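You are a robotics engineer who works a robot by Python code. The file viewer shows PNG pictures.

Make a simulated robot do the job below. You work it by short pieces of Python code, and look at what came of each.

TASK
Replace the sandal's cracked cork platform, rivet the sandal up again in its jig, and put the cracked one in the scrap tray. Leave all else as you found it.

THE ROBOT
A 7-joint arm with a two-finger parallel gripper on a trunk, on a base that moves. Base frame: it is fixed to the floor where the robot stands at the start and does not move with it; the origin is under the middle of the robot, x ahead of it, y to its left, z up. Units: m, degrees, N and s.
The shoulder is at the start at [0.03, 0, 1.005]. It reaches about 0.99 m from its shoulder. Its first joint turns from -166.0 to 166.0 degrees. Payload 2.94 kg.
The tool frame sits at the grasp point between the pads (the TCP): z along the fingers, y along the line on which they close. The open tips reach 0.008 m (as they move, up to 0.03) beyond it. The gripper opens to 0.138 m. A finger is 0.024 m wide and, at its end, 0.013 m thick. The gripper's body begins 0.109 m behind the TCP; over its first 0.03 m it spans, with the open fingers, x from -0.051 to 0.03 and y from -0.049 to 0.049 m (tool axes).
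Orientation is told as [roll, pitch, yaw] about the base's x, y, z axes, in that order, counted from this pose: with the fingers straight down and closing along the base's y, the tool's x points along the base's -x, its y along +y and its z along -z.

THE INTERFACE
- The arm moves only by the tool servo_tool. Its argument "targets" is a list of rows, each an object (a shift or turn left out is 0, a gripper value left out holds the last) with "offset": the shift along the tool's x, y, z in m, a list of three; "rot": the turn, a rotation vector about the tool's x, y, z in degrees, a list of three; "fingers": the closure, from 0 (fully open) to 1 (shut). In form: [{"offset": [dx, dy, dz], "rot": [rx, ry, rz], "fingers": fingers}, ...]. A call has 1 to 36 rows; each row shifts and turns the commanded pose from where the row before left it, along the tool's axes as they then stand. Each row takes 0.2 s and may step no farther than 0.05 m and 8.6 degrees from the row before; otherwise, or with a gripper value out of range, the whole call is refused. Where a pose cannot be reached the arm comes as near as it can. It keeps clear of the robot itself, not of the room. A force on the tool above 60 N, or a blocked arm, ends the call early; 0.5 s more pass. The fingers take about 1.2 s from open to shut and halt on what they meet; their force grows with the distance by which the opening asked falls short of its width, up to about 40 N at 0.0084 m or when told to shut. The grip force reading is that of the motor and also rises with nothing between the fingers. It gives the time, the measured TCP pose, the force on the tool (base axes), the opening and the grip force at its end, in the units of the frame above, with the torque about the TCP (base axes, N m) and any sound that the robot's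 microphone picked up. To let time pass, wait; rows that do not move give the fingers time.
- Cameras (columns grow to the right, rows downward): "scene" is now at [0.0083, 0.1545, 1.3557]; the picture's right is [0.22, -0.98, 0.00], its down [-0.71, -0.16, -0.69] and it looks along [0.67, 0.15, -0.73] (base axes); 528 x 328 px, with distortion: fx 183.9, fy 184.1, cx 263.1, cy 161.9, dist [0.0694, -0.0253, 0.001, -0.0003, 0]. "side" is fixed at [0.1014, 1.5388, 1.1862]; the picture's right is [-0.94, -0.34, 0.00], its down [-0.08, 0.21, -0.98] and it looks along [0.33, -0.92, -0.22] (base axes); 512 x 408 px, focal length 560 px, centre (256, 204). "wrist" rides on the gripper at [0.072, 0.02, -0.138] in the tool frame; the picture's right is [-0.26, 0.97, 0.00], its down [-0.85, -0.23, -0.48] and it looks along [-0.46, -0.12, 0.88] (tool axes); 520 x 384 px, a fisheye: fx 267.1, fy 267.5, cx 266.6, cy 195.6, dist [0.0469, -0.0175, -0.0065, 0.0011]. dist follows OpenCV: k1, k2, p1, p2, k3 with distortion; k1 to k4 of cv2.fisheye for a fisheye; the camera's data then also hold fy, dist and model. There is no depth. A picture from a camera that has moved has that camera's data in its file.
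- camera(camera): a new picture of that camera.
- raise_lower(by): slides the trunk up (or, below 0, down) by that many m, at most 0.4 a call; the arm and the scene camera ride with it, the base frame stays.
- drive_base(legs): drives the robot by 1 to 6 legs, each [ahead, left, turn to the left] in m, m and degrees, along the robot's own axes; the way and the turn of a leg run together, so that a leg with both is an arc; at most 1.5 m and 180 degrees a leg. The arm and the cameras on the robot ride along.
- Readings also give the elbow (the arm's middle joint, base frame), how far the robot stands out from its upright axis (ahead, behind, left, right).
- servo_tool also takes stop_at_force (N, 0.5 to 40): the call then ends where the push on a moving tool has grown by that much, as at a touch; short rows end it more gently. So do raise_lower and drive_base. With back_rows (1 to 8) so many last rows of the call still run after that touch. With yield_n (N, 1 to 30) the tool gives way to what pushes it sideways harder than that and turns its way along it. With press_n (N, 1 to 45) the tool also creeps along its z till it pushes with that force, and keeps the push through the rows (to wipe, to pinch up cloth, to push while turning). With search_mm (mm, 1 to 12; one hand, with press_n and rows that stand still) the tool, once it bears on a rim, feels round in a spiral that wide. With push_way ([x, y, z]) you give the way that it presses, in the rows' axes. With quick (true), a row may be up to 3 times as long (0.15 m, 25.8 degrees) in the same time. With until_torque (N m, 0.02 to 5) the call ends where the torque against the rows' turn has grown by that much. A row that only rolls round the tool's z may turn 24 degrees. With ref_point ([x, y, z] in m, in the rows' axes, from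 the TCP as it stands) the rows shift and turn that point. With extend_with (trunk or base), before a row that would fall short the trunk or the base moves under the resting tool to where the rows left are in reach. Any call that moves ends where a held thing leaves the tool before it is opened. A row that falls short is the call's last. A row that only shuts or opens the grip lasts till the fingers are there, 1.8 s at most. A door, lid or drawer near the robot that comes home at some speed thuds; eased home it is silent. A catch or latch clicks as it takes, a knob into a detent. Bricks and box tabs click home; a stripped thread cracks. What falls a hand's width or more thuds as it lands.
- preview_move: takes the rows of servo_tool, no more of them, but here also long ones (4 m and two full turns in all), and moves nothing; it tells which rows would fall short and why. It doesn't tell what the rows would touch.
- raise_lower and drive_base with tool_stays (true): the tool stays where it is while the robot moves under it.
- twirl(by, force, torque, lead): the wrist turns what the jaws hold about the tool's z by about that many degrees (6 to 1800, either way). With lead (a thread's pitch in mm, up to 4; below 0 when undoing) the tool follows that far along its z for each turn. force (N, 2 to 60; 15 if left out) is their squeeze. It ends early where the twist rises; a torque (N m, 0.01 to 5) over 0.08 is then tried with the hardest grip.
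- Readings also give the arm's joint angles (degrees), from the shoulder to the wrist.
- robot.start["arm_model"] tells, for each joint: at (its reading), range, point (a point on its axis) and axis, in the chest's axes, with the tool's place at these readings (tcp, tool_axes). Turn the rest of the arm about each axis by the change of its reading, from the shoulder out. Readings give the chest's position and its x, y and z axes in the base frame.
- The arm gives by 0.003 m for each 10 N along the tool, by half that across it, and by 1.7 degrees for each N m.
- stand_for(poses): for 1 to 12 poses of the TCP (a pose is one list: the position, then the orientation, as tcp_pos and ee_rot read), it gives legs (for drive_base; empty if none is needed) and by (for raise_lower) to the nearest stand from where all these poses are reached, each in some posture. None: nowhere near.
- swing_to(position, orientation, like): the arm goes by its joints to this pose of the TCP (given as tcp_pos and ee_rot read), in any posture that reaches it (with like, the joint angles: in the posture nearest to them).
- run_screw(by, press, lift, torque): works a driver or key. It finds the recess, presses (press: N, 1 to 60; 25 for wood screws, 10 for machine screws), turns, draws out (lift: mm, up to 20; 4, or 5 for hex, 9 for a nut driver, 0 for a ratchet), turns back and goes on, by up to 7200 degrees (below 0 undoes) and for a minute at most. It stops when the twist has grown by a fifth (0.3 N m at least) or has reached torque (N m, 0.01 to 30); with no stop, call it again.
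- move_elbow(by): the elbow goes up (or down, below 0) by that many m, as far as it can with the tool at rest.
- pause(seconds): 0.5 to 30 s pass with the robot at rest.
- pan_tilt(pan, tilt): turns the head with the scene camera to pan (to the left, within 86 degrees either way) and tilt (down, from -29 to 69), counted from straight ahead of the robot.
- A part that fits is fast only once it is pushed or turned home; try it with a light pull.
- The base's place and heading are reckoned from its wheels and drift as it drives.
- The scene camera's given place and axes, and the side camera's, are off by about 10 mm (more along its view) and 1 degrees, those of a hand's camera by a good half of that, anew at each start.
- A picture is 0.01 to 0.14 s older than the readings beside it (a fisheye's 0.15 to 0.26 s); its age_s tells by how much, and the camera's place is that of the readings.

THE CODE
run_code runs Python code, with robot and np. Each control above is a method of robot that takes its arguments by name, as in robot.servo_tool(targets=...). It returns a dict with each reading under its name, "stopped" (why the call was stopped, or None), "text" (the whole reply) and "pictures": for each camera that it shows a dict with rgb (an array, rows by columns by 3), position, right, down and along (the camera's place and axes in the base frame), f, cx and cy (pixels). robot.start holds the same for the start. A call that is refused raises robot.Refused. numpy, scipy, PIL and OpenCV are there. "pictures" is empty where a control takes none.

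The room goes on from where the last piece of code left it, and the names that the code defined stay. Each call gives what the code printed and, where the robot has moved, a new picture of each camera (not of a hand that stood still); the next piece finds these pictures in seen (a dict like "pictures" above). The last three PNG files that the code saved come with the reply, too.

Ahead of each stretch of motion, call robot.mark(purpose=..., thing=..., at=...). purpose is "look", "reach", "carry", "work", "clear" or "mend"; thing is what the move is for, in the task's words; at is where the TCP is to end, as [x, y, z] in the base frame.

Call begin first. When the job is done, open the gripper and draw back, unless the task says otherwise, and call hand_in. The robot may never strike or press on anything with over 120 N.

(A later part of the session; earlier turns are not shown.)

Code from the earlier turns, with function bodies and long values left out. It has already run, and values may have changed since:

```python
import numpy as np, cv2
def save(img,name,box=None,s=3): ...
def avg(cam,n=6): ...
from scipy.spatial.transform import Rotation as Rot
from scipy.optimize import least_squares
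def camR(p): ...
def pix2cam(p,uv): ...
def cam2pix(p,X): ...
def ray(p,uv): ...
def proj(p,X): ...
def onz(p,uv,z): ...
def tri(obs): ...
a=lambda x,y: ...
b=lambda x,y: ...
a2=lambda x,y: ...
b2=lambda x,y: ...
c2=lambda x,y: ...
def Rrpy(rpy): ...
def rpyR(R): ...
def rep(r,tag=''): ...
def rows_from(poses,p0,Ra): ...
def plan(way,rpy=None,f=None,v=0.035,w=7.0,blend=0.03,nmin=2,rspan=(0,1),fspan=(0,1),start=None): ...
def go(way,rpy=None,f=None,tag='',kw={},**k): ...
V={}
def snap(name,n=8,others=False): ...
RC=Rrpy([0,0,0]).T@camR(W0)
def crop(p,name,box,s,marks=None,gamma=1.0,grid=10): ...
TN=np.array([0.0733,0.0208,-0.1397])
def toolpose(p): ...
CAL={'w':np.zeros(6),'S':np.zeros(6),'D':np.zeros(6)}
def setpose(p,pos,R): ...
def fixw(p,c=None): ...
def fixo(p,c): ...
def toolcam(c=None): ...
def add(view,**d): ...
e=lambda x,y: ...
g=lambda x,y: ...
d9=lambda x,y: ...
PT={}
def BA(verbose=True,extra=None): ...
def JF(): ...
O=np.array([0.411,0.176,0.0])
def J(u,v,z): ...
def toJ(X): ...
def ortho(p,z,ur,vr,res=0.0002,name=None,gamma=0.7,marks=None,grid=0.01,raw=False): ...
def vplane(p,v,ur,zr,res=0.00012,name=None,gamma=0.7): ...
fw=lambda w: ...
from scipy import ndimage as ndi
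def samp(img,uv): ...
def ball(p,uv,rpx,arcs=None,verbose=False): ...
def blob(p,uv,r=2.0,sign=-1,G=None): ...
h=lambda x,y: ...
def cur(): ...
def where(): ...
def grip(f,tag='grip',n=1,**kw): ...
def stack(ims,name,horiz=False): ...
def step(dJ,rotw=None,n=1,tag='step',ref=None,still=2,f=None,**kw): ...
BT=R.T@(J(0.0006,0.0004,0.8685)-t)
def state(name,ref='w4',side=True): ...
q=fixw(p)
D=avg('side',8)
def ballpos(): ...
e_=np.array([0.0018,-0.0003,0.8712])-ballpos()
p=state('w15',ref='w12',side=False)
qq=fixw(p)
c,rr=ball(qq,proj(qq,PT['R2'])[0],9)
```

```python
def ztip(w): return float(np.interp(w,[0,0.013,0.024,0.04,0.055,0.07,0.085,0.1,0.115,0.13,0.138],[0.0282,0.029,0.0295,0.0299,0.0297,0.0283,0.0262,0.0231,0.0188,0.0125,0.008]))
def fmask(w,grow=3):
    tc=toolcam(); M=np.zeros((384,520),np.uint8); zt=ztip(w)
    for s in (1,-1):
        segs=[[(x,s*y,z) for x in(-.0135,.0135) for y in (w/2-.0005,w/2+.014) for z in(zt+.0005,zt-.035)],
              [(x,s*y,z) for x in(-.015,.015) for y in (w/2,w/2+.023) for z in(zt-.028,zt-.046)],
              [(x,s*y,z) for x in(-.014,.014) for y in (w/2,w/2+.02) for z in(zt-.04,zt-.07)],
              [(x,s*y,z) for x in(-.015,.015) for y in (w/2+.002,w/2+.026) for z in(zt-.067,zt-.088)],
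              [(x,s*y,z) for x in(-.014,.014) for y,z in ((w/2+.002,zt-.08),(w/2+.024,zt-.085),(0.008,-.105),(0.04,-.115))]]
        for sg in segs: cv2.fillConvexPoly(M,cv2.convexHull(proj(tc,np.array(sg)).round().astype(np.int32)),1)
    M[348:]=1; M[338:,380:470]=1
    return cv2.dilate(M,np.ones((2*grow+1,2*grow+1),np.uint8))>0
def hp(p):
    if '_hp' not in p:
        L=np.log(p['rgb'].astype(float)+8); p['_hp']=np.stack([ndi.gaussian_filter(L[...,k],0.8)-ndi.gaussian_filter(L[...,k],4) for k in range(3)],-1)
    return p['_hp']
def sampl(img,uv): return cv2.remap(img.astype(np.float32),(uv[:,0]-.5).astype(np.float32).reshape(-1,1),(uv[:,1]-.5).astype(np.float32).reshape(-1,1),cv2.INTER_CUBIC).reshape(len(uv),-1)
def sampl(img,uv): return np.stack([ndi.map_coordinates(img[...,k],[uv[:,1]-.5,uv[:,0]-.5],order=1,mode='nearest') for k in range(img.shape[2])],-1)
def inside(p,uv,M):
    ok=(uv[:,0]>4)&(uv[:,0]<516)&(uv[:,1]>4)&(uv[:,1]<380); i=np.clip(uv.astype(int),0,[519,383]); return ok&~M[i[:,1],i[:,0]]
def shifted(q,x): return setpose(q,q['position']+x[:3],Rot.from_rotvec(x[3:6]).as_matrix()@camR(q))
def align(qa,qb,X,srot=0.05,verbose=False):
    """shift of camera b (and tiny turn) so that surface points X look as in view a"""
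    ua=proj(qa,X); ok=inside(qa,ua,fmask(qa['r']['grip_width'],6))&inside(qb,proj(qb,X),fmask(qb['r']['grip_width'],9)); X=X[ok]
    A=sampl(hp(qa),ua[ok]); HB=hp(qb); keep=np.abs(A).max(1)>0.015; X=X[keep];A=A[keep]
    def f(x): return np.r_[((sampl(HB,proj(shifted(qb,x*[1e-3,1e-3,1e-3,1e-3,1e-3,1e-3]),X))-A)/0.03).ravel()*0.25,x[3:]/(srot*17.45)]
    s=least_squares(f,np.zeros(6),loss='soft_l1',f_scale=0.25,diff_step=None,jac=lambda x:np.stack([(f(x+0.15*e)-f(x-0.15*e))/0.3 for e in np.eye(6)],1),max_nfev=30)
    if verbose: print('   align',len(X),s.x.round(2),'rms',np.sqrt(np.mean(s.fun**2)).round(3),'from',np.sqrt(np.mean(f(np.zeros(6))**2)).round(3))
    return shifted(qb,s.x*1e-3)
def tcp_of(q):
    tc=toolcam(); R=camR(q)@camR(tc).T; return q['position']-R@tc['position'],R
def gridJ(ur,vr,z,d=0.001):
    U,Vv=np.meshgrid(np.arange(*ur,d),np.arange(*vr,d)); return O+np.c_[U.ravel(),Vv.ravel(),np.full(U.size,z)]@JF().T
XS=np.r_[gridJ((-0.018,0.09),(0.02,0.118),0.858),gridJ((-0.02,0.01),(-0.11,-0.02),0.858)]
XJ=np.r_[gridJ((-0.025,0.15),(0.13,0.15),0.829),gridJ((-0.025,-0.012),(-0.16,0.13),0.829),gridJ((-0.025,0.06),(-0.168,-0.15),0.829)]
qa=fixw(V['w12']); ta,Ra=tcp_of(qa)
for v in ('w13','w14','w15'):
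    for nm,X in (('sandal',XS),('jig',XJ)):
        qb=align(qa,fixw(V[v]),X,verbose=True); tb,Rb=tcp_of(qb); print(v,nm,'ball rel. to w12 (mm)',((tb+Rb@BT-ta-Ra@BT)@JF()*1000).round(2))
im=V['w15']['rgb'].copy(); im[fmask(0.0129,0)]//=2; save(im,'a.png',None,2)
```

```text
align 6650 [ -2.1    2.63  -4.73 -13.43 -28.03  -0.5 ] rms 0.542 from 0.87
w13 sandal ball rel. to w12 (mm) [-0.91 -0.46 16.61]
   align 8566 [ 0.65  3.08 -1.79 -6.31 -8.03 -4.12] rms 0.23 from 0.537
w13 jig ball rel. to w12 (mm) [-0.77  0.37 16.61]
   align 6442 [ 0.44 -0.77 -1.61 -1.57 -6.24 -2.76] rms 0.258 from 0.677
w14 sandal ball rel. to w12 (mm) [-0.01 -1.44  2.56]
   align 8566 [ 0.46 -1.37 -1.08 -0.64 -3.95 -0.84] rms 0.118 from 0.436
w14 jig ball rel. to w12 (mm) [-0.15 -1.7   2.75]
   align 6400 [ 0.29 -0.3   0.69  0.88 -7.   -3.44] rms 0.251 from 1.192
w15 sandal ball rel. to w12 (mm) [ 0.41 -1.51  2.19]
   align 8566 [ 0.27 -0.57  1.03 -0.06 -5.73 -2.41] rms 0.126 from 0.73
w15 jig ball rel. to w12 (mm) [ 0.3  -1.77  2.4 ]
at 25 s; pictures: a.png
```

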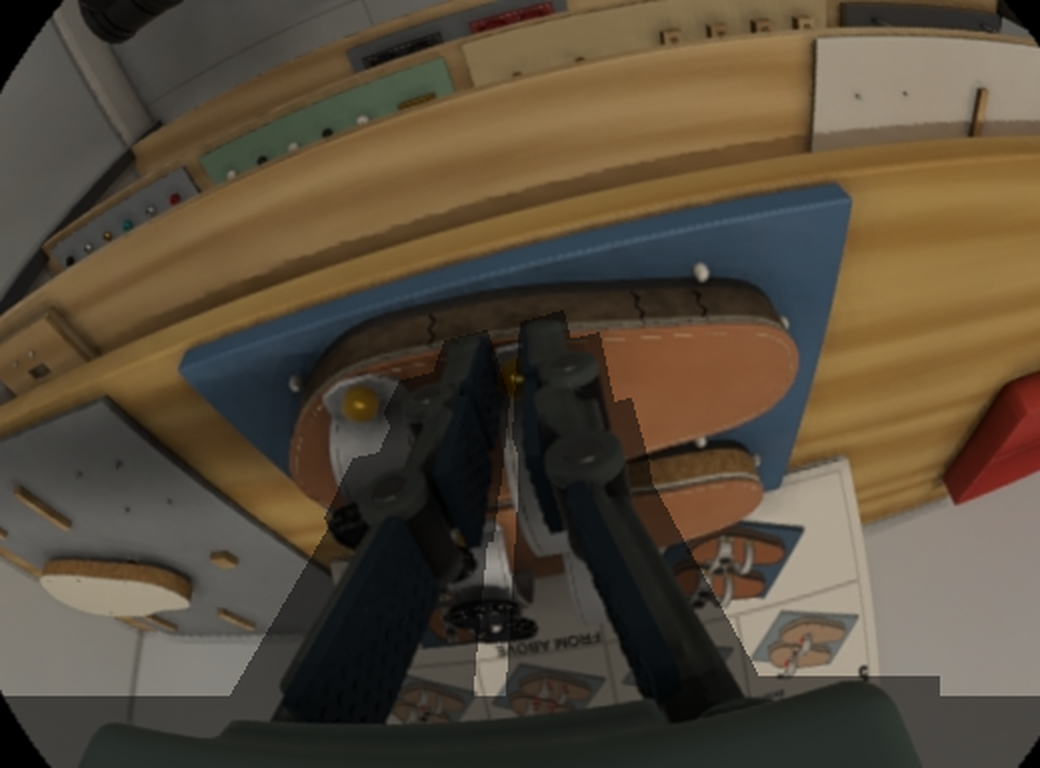

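```python
def align(qa,qb,X,verbose=False,rot=False):
    ua=proj(qa,X); ok=inside(qa,ua,fmask(qa['r']['grip_width'],6))&inside(qb,proj(qb,X),fmask(qb['r']['grip_width'],9)); X=X[ok]
    A=sampl(hp(qa),ua[ok]); HB=hp(qb); keep=np.abs(A).max(1)>0.015; X=X[keep];A=A[keep]; n=6 if rot else 3
    full=lambda x:np.r_[x,np.zeros(6-n)]*1e-3
    def f(x): return ((sampl(HB,proj(shifted(qb,full(x)),X))-A)/0.03).ravel()
    s=least_squares(f,np.zeros(n),loss='soft_l1',f_scale=1,jac=lambda x:np.stack([(f(x+0.15*e)-f(x-0.15*e))/0.3 for e in np.eye(n)],1),max_nfev=30)
    if verbose: print('   align',len(X),s.x.round(2),'rms',np.sqrt(np.mean(s.fun**2)).round(3),'from',np.sqrt(np.mean(f(np.zeros(n))**2)).round(3))
    return shifted(qb,full(s.x))
def rel(v,ref,X,pt):
    qa=fixw(V[ref]); ta,Ra=tcp_of(qa); qb=align(qa,fixw(V[v]),X,verbose=True); tb,Rb=tcp_of(qb); d=(tb+Rb@pt-ta-Ra@pt)@JF()*1000; print(v,'rel. to',ref,'(mm)',d.round(2)); return d
for v in ('w13','w14','w15'): rel(v,'w12',XS,BT); rel(v,'w12',XJ,BT)
r=step([-0.0003,0.0018,0.0],n=2,tag='c3',still=3)
p=state('w16',ref='w12',side=False); rel('w16','w12',XS,BT); rel('w16','w12',XJ,BT)
```

```text
align 6650 [1.64 0.64 0.32] rms 2.307 from 3.479
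w13 rel. to w12 (mm) [-0.47 -0.74 17.42]
   align 8566 [ 1.44  0.73 -0.01] rms 0.898 from 2.15
w13 rel. to w12 (mm) [-0.68 -0.68 17.09]
   align 6442 [ 0.92 -1.42 -0.38] rms 1.092 from 2.707
w14 rel. to w12 (mm) [-0.16 -1.55  2.91]
   align 8566 [ 0.95 -1.58 -0.4 ] rms 0.477 from 1.742
w14 rel. to w12 (mm) [-0.11 -1.72  2.89]
   align 6400 [ 0.71 -0.76  2.19] rms 1.252 from 4.768
w15 rel. to w12 (mm) [ 0.13 -1.65  2.8 ]
   align 8566 [ 0.94 -0.87  1.96] rms 0.579 from 2.919
w15 rel. to w12 (mm) [ 0.37 -1.74  2.58]
c3 t 26.1 tcp [0.3982, 0.1775, 0.8957] rot [0.1, -22.1, -5.6] F [-1.6, 1.8, 2.3] M [0.05, 0.04, 0.03] w 0.0129 gf 40.1 stop None ['mean force: [-1.62, 1.27, 2.6]', "joints allow a turn about the tool's z of: [110.0, -230.0]"] chest [0.0006, -0.0004, 1.0057]
   J [-0.0135 -0.0008  0.8943] rpy [  0.06 -22.14  -5.73]
w16 cam in tool [ 0.0733  0.0208 -0.1397] rot [  0.0641 -22.1378  -5.7271]
   ball J [ 0.0012 -0.0007  0.8719]
   align 6446 [1.39 0.56 0.36] rms 1.121 from 3.105
w16 rel. to w12 (mm) [ 0.45 -1.03  2.23]
   align 8566 [1.47 0.38 0.36] rms 0.49 from 2.258
w16 rel. to w12 (mm) [ 0.55 -1.2   2.23]
at 26 s; pictures: scene, wrist, side, a.png
```

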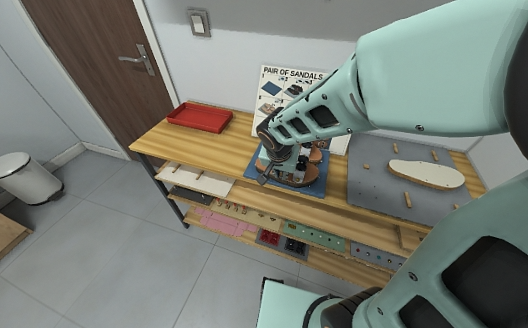

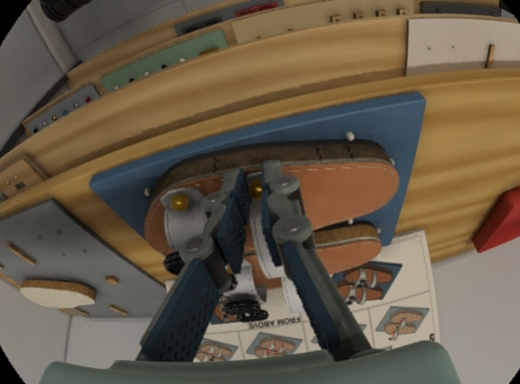

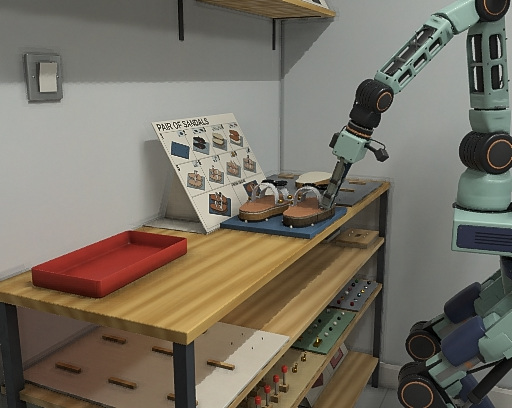

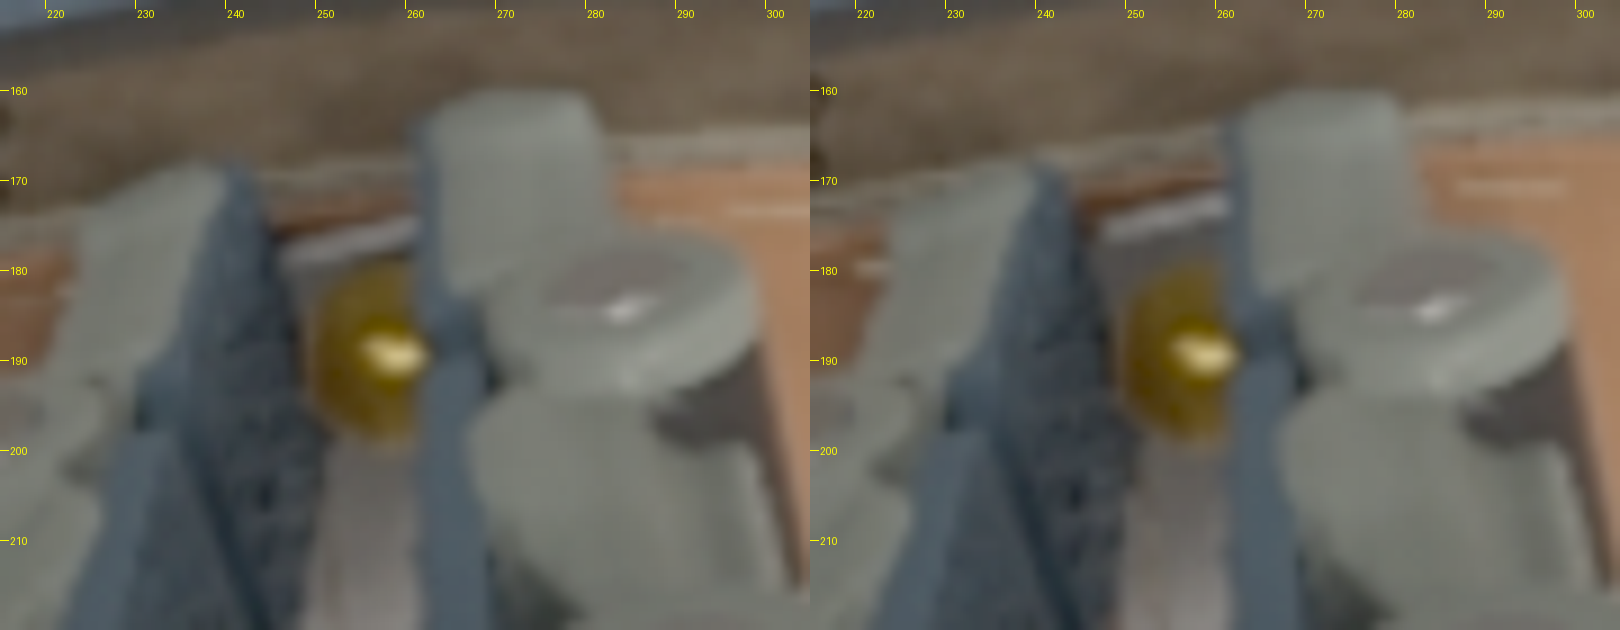

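```python
r=step([-0.0012,0.0014,-0.0005],n=2,tag='c4',still=3)
p=state('w17',ref='w12',side=False); rel('w17','w12',XS,BT); rel('w17','w12',XJ,BT)
```

```text
c4 t 27.2 tcp [0.3972, 0.1795, 0.894] rot [0.0, -22.2, -5.7] F [0.4, -0.8, 0.2] M [-0.03, 0.0, -0.02] w 0.0129 gf 39.7 stop None ['mean force: [0.22, -0.84, 0.22]', "joints allow a turn about the tool's z of: [110.0, -230.0]"] chest [0.0008, -0.0005, 1.0057]
   J [-0.014   0.0013  0.8928] rpy [ -0.08 -22.19  -5.6 ]
w17 cam in tool [ 0.0733  0.0208 -0.1397] rot [ -0.0844 -22.1924  -5.5957]
   ball J [0.0007 0.0014 0.8704]
   align 6340 [ 1.21 -0.68  0.3 ] rms 1.046 from 2.99
w17 rel. to w12 (mm) [-0.09 -0.15  0.65]
   align 8566 [ 1.4  -0.65  0.11] rms 0.424 from 2.029
w17 rel. to w12 (mm) [ 0.1  -0.1   0.46]
at 27 s; pictures: scene, wrist, side, a.png
```

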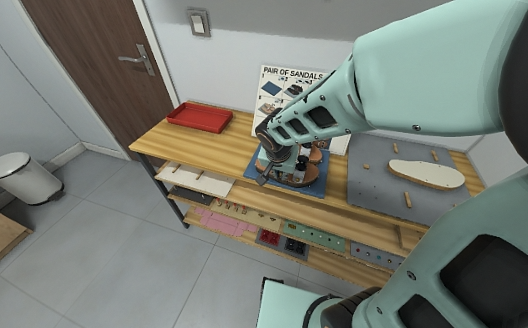

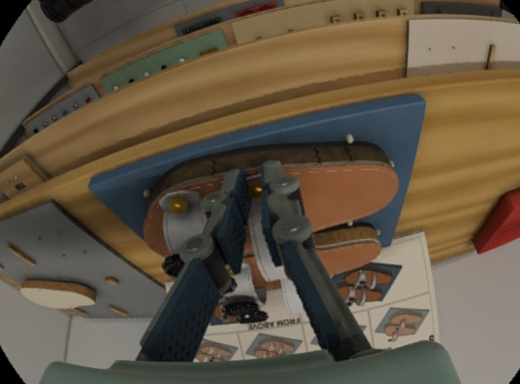

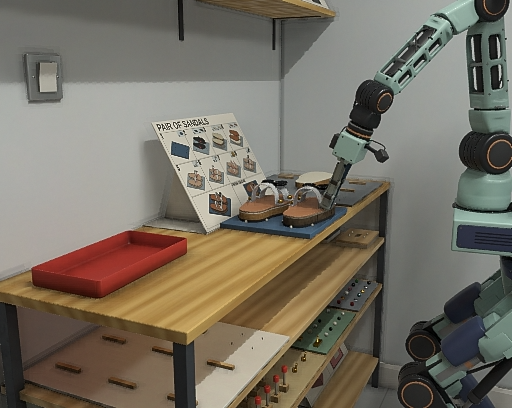

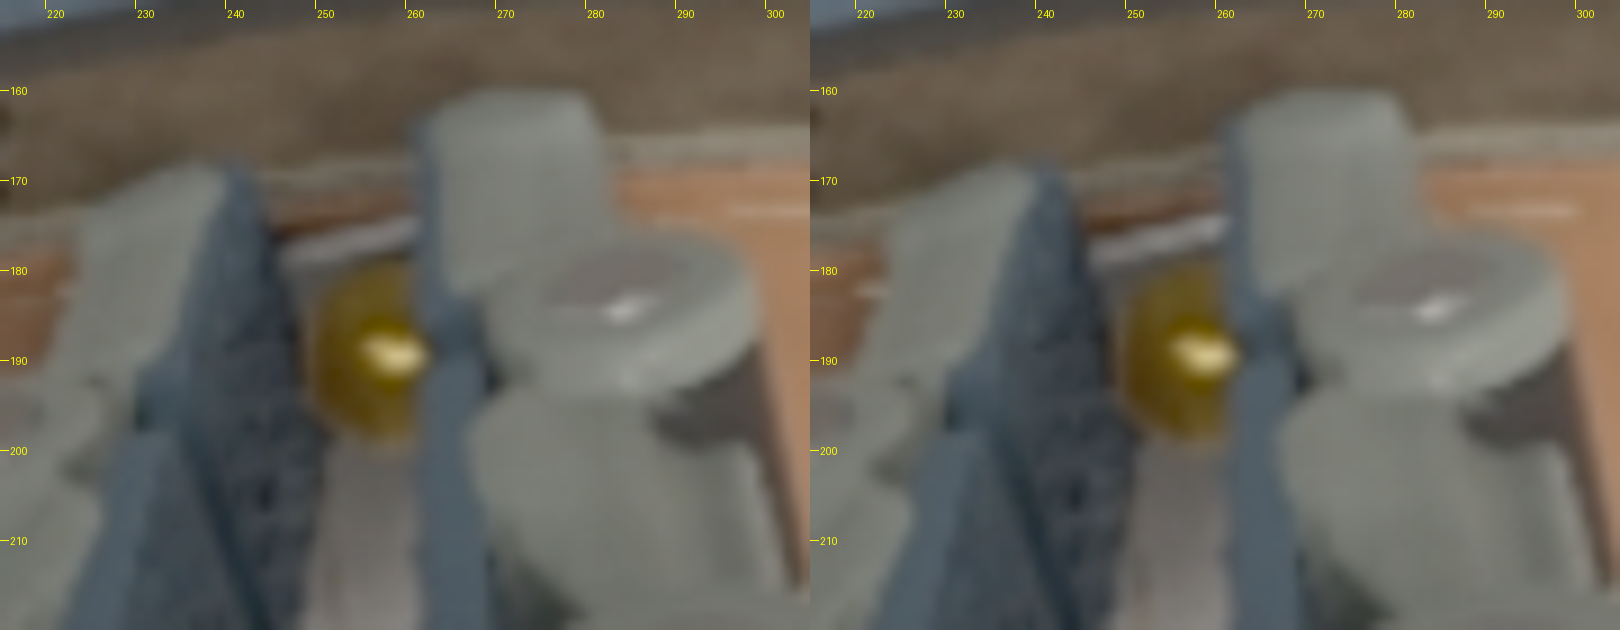

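```python
grip(fw(0.019),'open')
p=state('w18',ref='w17',side=False)
q=fixw(p); c,rr=ball(q,[258.5,189],9.3,arcs=[(60,300)],verbose=True)
r=step([-0.0005,0,-0.0005],rotw=[0,22.2,0],n=5,ref=BT,tag='upright',still=2)
p=snap('w19',10,others=True); q=fixw(p); c,rr=ball(q,[258.5,189],9.3,arcs=[(45,315)],verbose=True)
q3=fixw(V['w3']); print(ball(q3,[259.4,190.3],9.3))
stack([crop(V['w3'],None,(215,150,305,220),9,gamma=0.55),crop(V['w18'],None,(215,150,305,220),9,gamma=0.55),crop(p,None,(215,150,305,220),9,gamma=0.55)],'a.png')
rel('w19','w3',XS,BT); rel('w19','w3',XJ,BT)
```

```text
open t 28.0 tcp [0.3962, 0.1806, 0.8949] rot [0.0, -22.2, -5.7] F [-1.3, 0.1, 0.4] M [0.01, -0.01, -0.02] w 0.0191 gf 0.0 stop None ['mean force: [0.09, -0.2, 0.47]', "joints allow a turn about the tool's z of: [110.0, -230.0]"] chest [0.0007, -0.0004, 1.0057]
w18 cam in tool [ 0.0733  0.0208 -0.1397] rot [ -0.104  -22.1191  -5.6058]
   ball J [-0.0001  0.0017  0.8697]
ball [257.1632 187.8222] 10.01025574915299 39 0.3329649120976548
upright t 29.5 tcp [0.405, 0.1776, 0.8982] rot [0.2, 0.2, -5.8] F [-0.2, 0.2, 0.1] M [-0.02, 0.0, -0.03] w 0.0191 gf 0.1 stop None ['mean force: [-0.11, -0.16, 0.07]', "joints allow a turn about the tool's z of: [150.0, -260.0]"] chest [0.0007, -0.0004, 1.0057]
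   J [-0.0053  0.0007  0.8962] rpy [ 0.02  0.21 -5.69]
w19 cam in tool [ 0.0733  0.0208 -0.1397] rot [ 0.0198  0.2102 -5.686 ]
ball [258.3931 190.0998] 9.624481455115017 44 0.1951899681500624
(array([259.2344, 190.538 ]), np.float64(9.801744652591386))
   align 4449 [-0.59  1.1   0.15] rms 0.88 from 2.386
w19 rel. to w3 (mm) [-1.19  1.34  3.18]
   align 8222 [-0.72  1.88  0.16] rms 0.434 from 1.944
w19 rel. to w3 (mm) [-1.39  2.1   3.18]
at 30 s; pictures: scene, wrist, side, a.png
```

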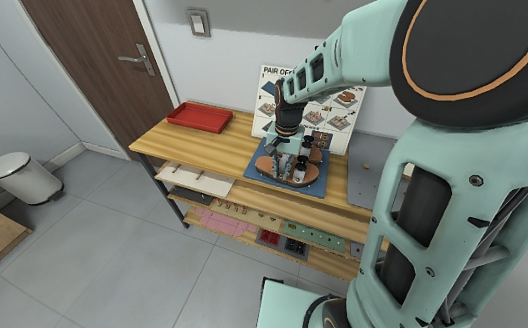

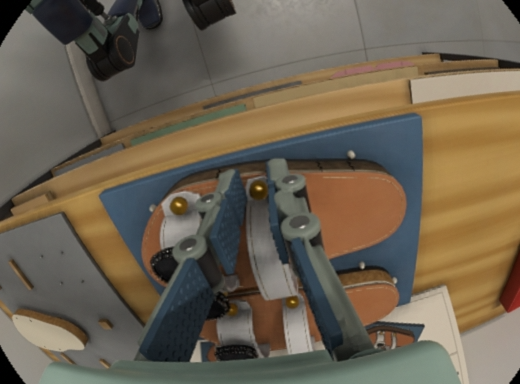

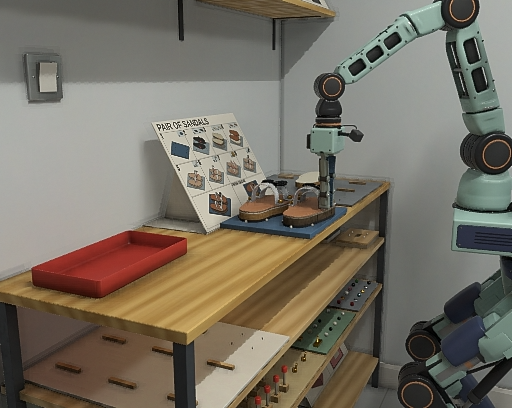

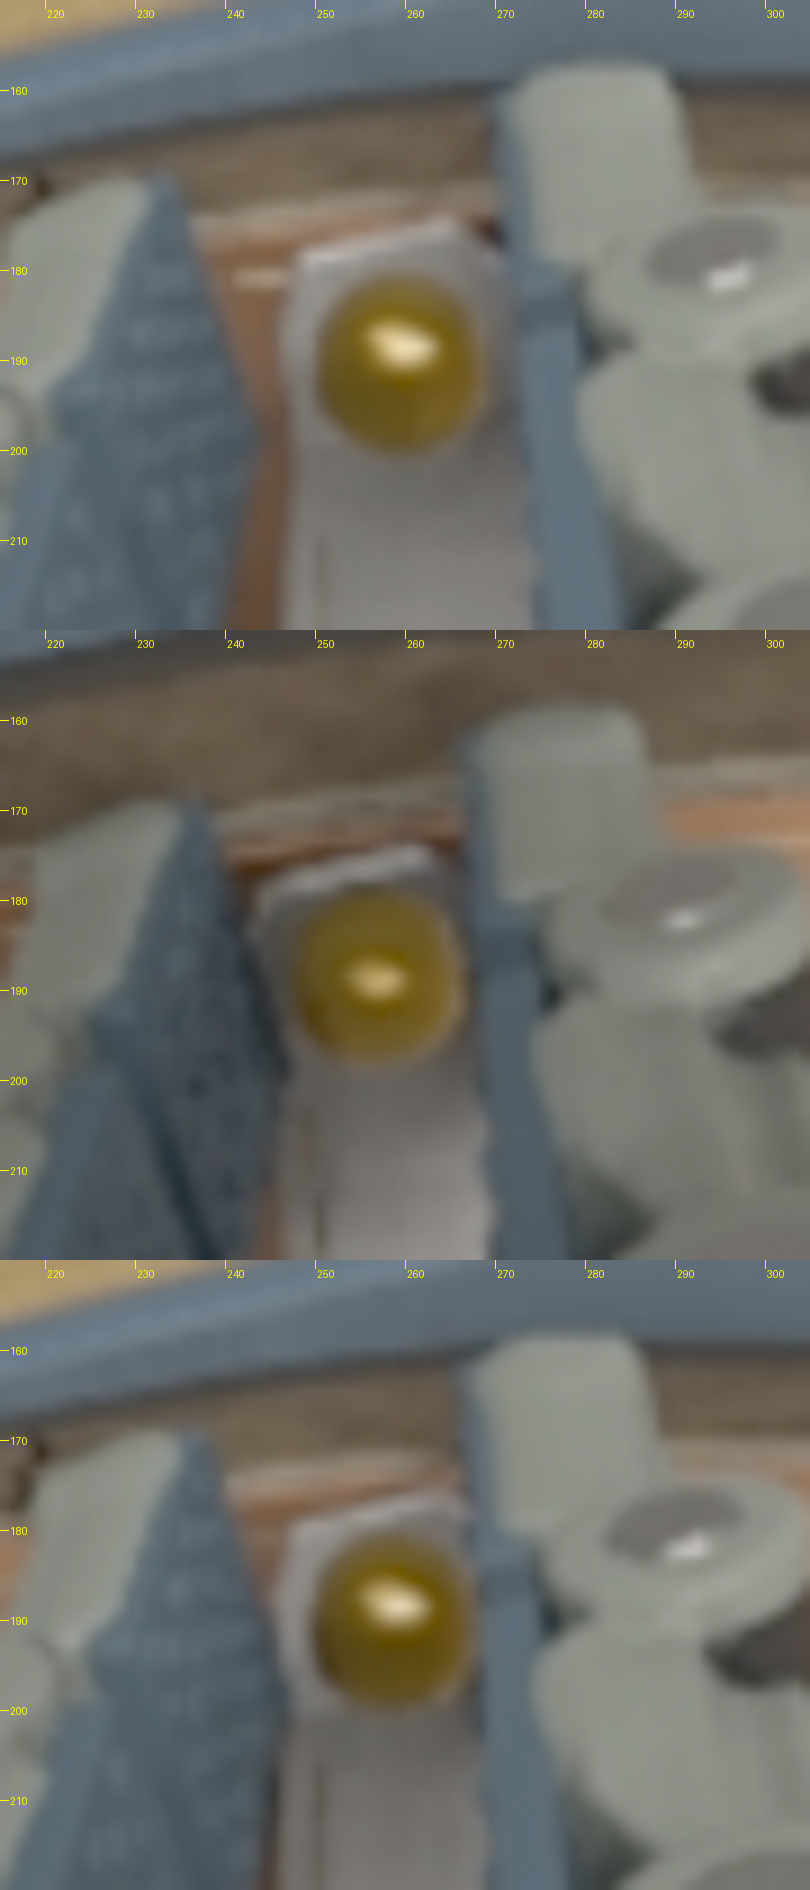

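```python
import time, os
print(os.cpu_count(), cv2.__version__)
SIFT=cv2.SIFT_create(nfeatures=1500,contrastThreshold=0.012,edgeThreshold=8,sigma=1.6)
def feats(p):
    if '_kp' not in p:
        G=np.sqrt(p['rgb'].astype(float).mean(2)/255)*255; G=cv2.resize(G,None,fx=2,fy=2,interpolation=cv2.INTER_CUBIC).clip(0,255).astype(np.uint8)
        M=~fmask(p['r']['grip_width'],5); yy,xx=np.mgrid[:384,:520]; M&=np.hypot(xx-266.6,yy-195.6)<285
        kp,de=SIFT.detectAndCompute(G,cv2.resize(M.astype(np.uint8),None,fx=2,fy=2,interpolation=cv2.INTER_NEAREST))
        uv=np.array([k.pt for k in kp]); sz=np.array([k.size for k in kp]); ok=sz<14
        de=np.sqrt(de/de.sum(1,keepdims=True))
        p['_kp']=((uv[ok]+0.25)/2,de[ok],sz[ok])
    return p['_kp']
t0=time.time()
for v in V: print(v,len(feats(V[v])[0]),end='; ')
print(time.time()-t0)
crop(V['w2'],'a.png',(0,0,520,384),3,marks=feats(V['w2'])[0],grid=0)
```

```text
2 4.12.0
w0 798; w1 772; w2 710; w3 685; w4 703; w5 687; w6 716; w7 669; w8 676; w9 575; w10 661; w11 676; w12 688; w13 683; w14 664; w15 664; w16 670; w17 672; w18 685; w19 713; 6.493279695510864
at 30 s; pictures: a.png
```

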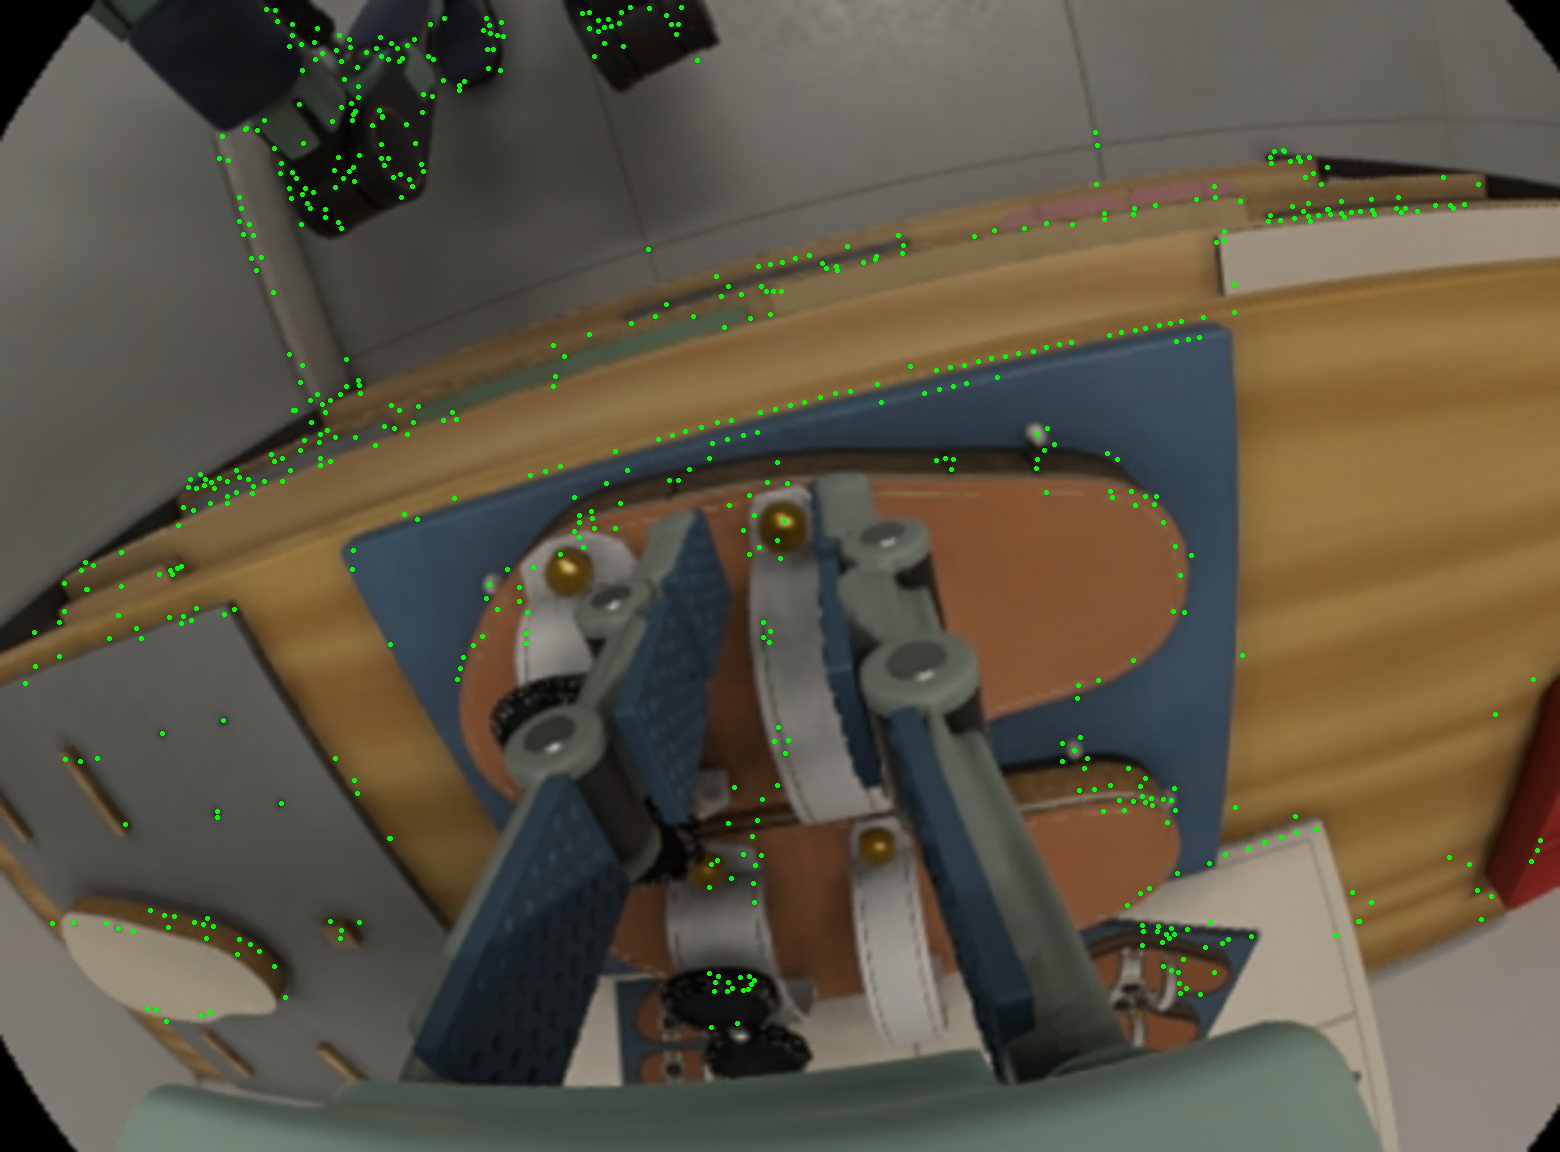

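```python
dd=np.array([toolpose(p)[1].T@(p['position']-np.array(p['r']['tcp_pos'])) for p in V.values()]); print(dd.mean(0),dd.std(0))
TM=dd.mean(0)
# ---- map in the jig frame ----
MAP=dict(psi=0.,jv1=0.1422,jv0=-0.158,ju0=-0.0157,ju1=0.2257,zj=0.8297,zb=0.818,ju0b=-0.0165,jv0b=-0.159,mv1=-0.2301,mu0=-0.009,zm=0.824,mv0=-0.60)
LP={k:toJ(PT[k]) for k in('B1','B2','h1','h2','h3','h4','pinA','pinC','pinD','ph1','ph2','ph3','ph4')}
def rz(a): return np.array([[np.cos(a),-np.sin(a),0],[np.sin(a),np.cos(a),0],[0,0,1]])
def lineP(name,s,M):
    s=np.asarray(s,float); o=np.ones_like(s)
    P={'jl':lambda:(s,M['jv1']*o,M['zj']*o),'jr':lambda:(s,M['jv0']*o,M['zj']*o),'jn':lambda:(M['ju0']*o,s,M['zj']*o),'jf':lambda:(M['ju1']*o,s,M['zj']*o),
       'jnb':lambda:(M['ju0b']*o,s,M['zb']*o),'jrb':lambda:(s,M['jv0b']*o,M['zb']*o),'ml':lambda:(s,M['mv1']*o,M['zm']*o),'mn':lambda:(M['mu0']*o,s,M['zm']*o),'mr':lambda:(s,M['mv0']*o,M['zm']*o)}[name]()
    return np.stack(P,-1)@rz(M['psi']).T
toW=lambda X:O+np.atleast_2d(X)@JF().T
LINES={'jl':((-0.005,0.2),lambda c:c[1]<0.12),'jr':((-0.005,0.12),lambda c:c[1]>-0.14),'jn':((-0.15,0.135),lambda c:c[0]>-0.008),
       'jnb':((-0.15,0.135),lambda c:c[0]<-0.04),'jrb':((-0.005,0.2),lambda c:c[1]<-0.2),'ml':((0.0,0.25),lambda c:c[1]<-0.245),'mn':((-0.55,-0.24),lambda c:c[0]>0.0)}
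def chroma(p):
    if '_ch' not in p:
        I=p['rgb'].astype(float); p['_ch']=I[...,2]-I[...,0]
    return p['_ch']
def edgepts(q,X,Xn,G,rng=2.5,thr=2.0,mask=None,sign=0):
    uv=proj(q,X); tn=proj(q,Xn)-uv; tn/=np.linalg.norm(tn,axis=1)[:,None]; n=np.c_[-tn[:,1],tn[:,0]]
    M=fmask(q['r']['grip_width'],5) if mask is None else mask; ok=inside(q,uv,M)&(np.hypot(uv[:,0]-266.6,uv[:,1]-195.6)<280)
    rr=np.arange(-rng-1,rng+1.01,0.25); out=np.full(len(X),np.nan); C=ndi.spline_filter(G,3)
    for i in np.where(ok)[0]:
        s=np.mean([ndi.map_coordinates(C,((uv[i]+k*tn[i]+rr[:,None]*n[i])-.5).T[::-1],order=3,prefilter=False,mode='nearest') for k in(-1.5,-.75,0,.75,1.5)],0)
        gq=(s[8:]-s[:-8])/2; gq=np.abs(gq) if sign==0 else gq*sign; j=gq.argmax()
        if 0<j<len(gq)-1 and gq[j]>thr: out[i]=rr[4+j]+0.25*0.5*(gq[j-1]-gq[j+1])/(gq[j-1]-2*gq[j]+gq[j+1])
    ok=np.isfinite(out); return ok,uv+out[:,None]*n,n
VX={}; MEAS={}
def basepose(p):
    t,R=toolpose(p); t2=np.array(p['r']['tcp_pos'])+R@(TM-TN); return (t+t2)/2,R
def camv(v,x=None,c=None):
    p=V[v]; c=CAL['w'] if c is None else c; x=VX.get(v,np.zeros(6)) if x is None else x
    if '_b' not in p: p['_b']=basepose(p)
    t,R=p['_b']; R=Rot.from_rotvec(x[3:]).as_matrix()@R
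    return setpose(p,t+x[:3]+R@(TN+c[:3]),R@RC@Rot.from_rotvec(c[3:]).as_matrix())
HIDE=set()
def measure(v,rng=3.0,extra_mask=None):
    q=camv(v); cJ=toJ(q['position']); m={'L':{},'P':{}}; M=fmask(q['r']['grip_width'],5)
    if extra_mask is not None: M=M|extra_mask
    for nm,(sr,okf) in LINES.items():
        if not okf(cJ): continue
        s=np.arange(*sr,0.006); ok,uv,n=edgepts(q,toW(lineP(nm,s,MAP)),toW(lineP(nm,s+0.001,MAP)),chroma(V[v]),rng,thr=8,mask=M)
        if ok.sum()>=4: m['L'][nm]=(s[ok],uv[ok],n[ok])
    for k,X in LP.items():
        if k in HIDE: continue
        uv=proj(q,toW(X)); dist=np.linalg.norm(toW(X)[0]-q['position'])
        if k[0] in 'BK':
            rp=0.0064/dist*267; ring=uv+(rp-3)*np.array([[np.cos(a),np.sin(a)] for a in np.arange(0,6.28,0.5)])
            if not inside(q,ring,M).all(): continue
            try: c,r=ball(q,uv[0],rp)
            except Exception: continue
            if abs(r-rp)<0.6 and np.linalg.norm(c-uv[0])<rng: m['P'][k]=c
        elif inside(q,uv,M)[0]:
            if k.startswith('pin'):
                I=V[v]['rgb'].astype(float); c,amp,sg=blob(q,uv[0],r=0.0035/dist*267,sign=1,G=I[...,1]); good=amp>25 and k!='pinC'
            else:
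                c,amp,sg=blob(q,uv[0],r=max(2,0.0025/dist*267)); good=amp<-15 and sg<max(1.4,0.0016/dist*267)
            if good and np.linalg.norm(c-uv[0])<rng: m['P'][k]=c
    MEAS[v]=m; return m
def vres(v,q,M,P):
    m=MEAS[v]; r=[]
    for nm,(s,uv,n) in m['L'].items(): r.append(((proj(q,toW(lineP(nm,s,M)))-uv)*n).sum(1)/(0.12*np.sqrt(len(s))))
    for k,uv in m['P'].items(): r.append((proj(q,toW(P[k]))[0]-uv)/(0.2 if k[0] in 'BK' else 0.35))
    return np.concatenate(r) if r else np.zeros(0)
SV=np.array([0.0007]*3+[np.radians(0.05)]*3)
def locate(v,verbose=True,extra_mask=None):
    for rng in (4.0,2.0):
        measure(v,rng,extra_mask)
        s=least_squares(lambda x:np.r_[vres(v,camv(v,x*SV),MAP,LP),x],VX.get(v,np.zeros(6))/SV,loss='soft_l1',f_scale=1.0); VX[v]=s.x*SV
    t,R=tcp_of(camv(v))
    if verbose:
        sd=np.sqrt(np.diag(np.linalg.inv(s.jac.T@s.jac)))*SV
        print(v,'TCP J',toJ(t),'rpy',rpyR(R).round(2),'corr',(VX[v][:3]*1000).round(1),'sd',(sd[:3]*1000).round(2),'chi',np.sqrt(2*s.cost/len(s.fun)).round(2),{k:len(x[0]) for k,x in MEAS[v]['L'].items()},list(MEAS[v]['P']))
    return t,R
t0=time.time()
for v in V: locate(v)
print(time.time()-t0)
m=MEAS['w2']; crop(V['w2'],'a.png',(0,90,440,350),3.5,marks=np.concatenate([x[1] for x in m['L'].values()]+[np.array(list(m['P'].values()))]),grid=0)
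```

```text
[ 0.0731  0.0203 -0.1383] [0.0008 0.0008 0.0008]
w0 TCP J [-0.0439  0.0421  1.047 ] rpy [-0.01 -0.01 -0.01] corr [-0.4  0.3 -0.9] sd [0.27 0.25 0.43] chi 0.52 {'jl': 35, 'jr': 8, 'jnb': 48} ['B1', 'B2', 'h1', 'h4', 'pinA', 'pinD', 'ph1', 'ph2']
w1 TCP J [ 0.042  -0.0368  0.9986] rpy [-0.01  0.23 -6.42] corr [ 0.4  1.  -0.4] sd [0.27 0.24 0.24] chi 0.62 {'jl': 35, 'jr': 15} ['B2', 'h1', 'h2', 'h3', 'h4', 'pinA', 'pinD', 'ph1', 'ph2', 'ph3', 'ph4']
w2 TCP J [-0.007   0.0008  0.9198] rpy [-0.74  0.02 -5.87] corr [ 0.1  1.1 -1.9] sd [0.17 0.31 0.25] chi 0.64 {'jl': 35, 'jr': 13, 'jnb': 48} ['h1', 'h2', 'h3', 'h4', 'pinA', 'pinD', 'ph1', 'ph2']
w3 TCP J [-0.0053  0.0001  0.891 ] rpy [-0.12 -0.19 -5.52] corr [-0.1  0.9 -2.6] sd [0.14 0.25 0.21] chi 0.74 {'jl': 35, 'jr': 16, 'jnb': 48} ['h1', 'h2', 'h3', 'h4', 'pinA', 'pinD', 'ph1', 'ph2']
w4 TCP J [-0.0054  0.0003  0.8925] rpy [-0.13 -0.31 -5.53] corr [-0.8  1.1 -1.6] sd [0.14 0.29 0.21] chi 0.74 {'jl': 35, 'jr': 17, 'jnb': 48} ['h1', 'h2', 'h3', 'h4', 'pinA', 'pinD', 'ph1', 'ph2']
w5 TCP J [-0.0037 -0.0006  0.899 ] rpy [-0.06 -0.23 -5.52] corr [-0.9 -0.  -2.3] sd [0.14 0.27 0.2 ] chi 0.67 {'jl': 35, 'jr': 15, 'jnb': 48} ['h1', 'h2', 'h3', 'h4', 'pinA', 'pinD', 'ph1', 'ph2']
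w6 TCP J [-0.0032 -0.0002  0.8999] rpy [ 0.03 -0.24 -5.5 ] corr [-0.4  0.3 -1.7] sd [0.15 0.29 0.22] chi 0.71 {'jl': 35, 'jr': 17, 'jnb': 48} ['h1', 'h2', 'h3', 'h4', 'pinA', 'pinD', 'ph1', 'ph2']
w7 TCP J [-0.0051 -0.0001  0.8964] rpy [ 0.12 -0.65 -5.48] corr [-0.7 -0.  -1.8] sd [0.14 0.28 0.22] chi 0.71 {'jl': 35, 'jr': 17, 'jnb': 48} ['h1', 'h2', 'h3', 'h4', 'pinA', 'pinD', 'ph1', 'ph2']
w8 TCP J [-0.0061  0.0003  0.8925] rpy [-0.14 -0.62 -5.51] corr [-1.4  0.4 -2.5] sd [0.14 0.27 0.22] chi 0.72 {'jl': 35, 'jr': 17, 'jnb': 48} ['h1', 'h2', 'h3', 'h4', 'pinA', 'pinD', 'ph1', 'ph2']
w9 TCP J [-0.006  -0.0001  0.8927] rpy [-0.22 -0.57  2.46] corr [-0.5  1.  -2.2] sd [0.14 0.4  0.21] chi 0.7 {'jl': 35, 'jr': 21, 'jnb': 48} ['h1', 'h2', 'h3', 'h4', 'pinA', 'ph3']
w10 TCP J [-0.0058  0.0019  0.8945] rpy [ -0.04  -0.28 -13.38] corr [-0.1  0.7 -2.2] sd [0.16 0.28 0.25] chi 0.76 {'jl': 35, 'jr': 12, 'jnb': 48} ['h1', 'h2', 'h3', 'h4', 'pinA', 'pinD', 'ph1', 'ph2']
w11 TCP J [-0.0112  0.0016  0.8909] rpy [  0.02 -13.02  -5.56] corr [-1.3  0.3 -2.3] sd [0.15 0.25 0.19] chi 0.69 {'jl': 35, 'jr': 18, 'jnb': 48} ['h1', 'h3', 'pinA', 'pinD', 'ph1']
w12 TCP J [-0.0156  0.0021  0.8896] rpy [ -0.36 -22.46  -5.5 ] corr [-2.1  1.4 -2.6] sd [0.18 0.4  0.2 ] chi 0.75 {'jl': 35, 'jr': 19, 'jnb': 48} ['h1', 'h3', 'h4', 'pinA', 'pinD', 'ph1']
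w13 TCP J [-0.0154  0.0007  0.9068] rpy [ -0.13 -22.2   -5.6 ] corr [-0.8  0.7 -2.8] sd [0.17 0.26 0.2 ] chi 0.7 {'jl': 35, 'jr': 21, 'jnb': 48} ['h2', 'h3', 'h4', 'pinA', 'pinD', 'ph2', 'ph4']
w14 TCP J [-0.0156  0.0005  0.8926] rpy [ -0.36 -22.33  -5.54] corr [-1.6  0.1 -2.8] sd [0.19 0.29 0.25] chi 0.79 {'jl': 35, 'jr': 17, 'jnb': 48} ['h1', 'h2', 'h3', 'h4', 'pinA', 'pinD', 'ph1', 'ph2']
w15 TCP J [-0.0152 -0.0005  0.8925] rpy [  0.07 -22.29  -5.51] corr [-1.7 -0.4 -1.3] sd [0.18 0.3  0.22] chi 0.78 {'jl': 35, 'jr': 18, 'jnb': 48} ['h1', 'h2', 'h3', 'h4', 'pinA', 'pinD']
w16 TCP J [-0.0149 -0.0002  0.8921] rpy [  0.05 -22.23  -5.57] corr [-2.   0.5 -2.3] sd [0.17 0.26 0.21] chi 0.71 {'jl': 35, 'jr': 16, 'jnb': 48} ['h2', 'h3', 'pinA', 'pinD']
w17 TCP J [-0.0154  0.0012  0.8903] rpy [ -0.11 -22.23  -5.55] corr [-1.7 -0.1 -2.5] sd [0.17 0.22 0.18] chi 0.69 {'jl': 35, 'jr': 18, 'jnb': 48} ['h3', 'h4', 'pinA', 'pinD']
w18 TCP J [-0.0159  0.0025  0.8905] rpy [ -0.2  -22.24  -5.54] corr [-1.3  0.6 -2.5] sd [0.18 0.32 0.26] chi 0.7 {'jl': 35, 'jr': 16, 'jnb': 48} ['h3', 'h4', 'pinA', 'pinD', 'ph1']
w19 TCP J [-0.0065  0.0017  0.8944] rpy [-0.11  0.15 -5.68] corr [-0.8  1.2 -2.2] sd [0.15 0.29 0.22] chi 0.73 {'jl': 35, 'jr': 16, 'jnb': 48} ['h1', 'h2', 'h3', 'h4', 'pinA', 'pinD', 'ph1', 'ph2']
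25.71152091026306
at 30 s; pictures: a.png
```

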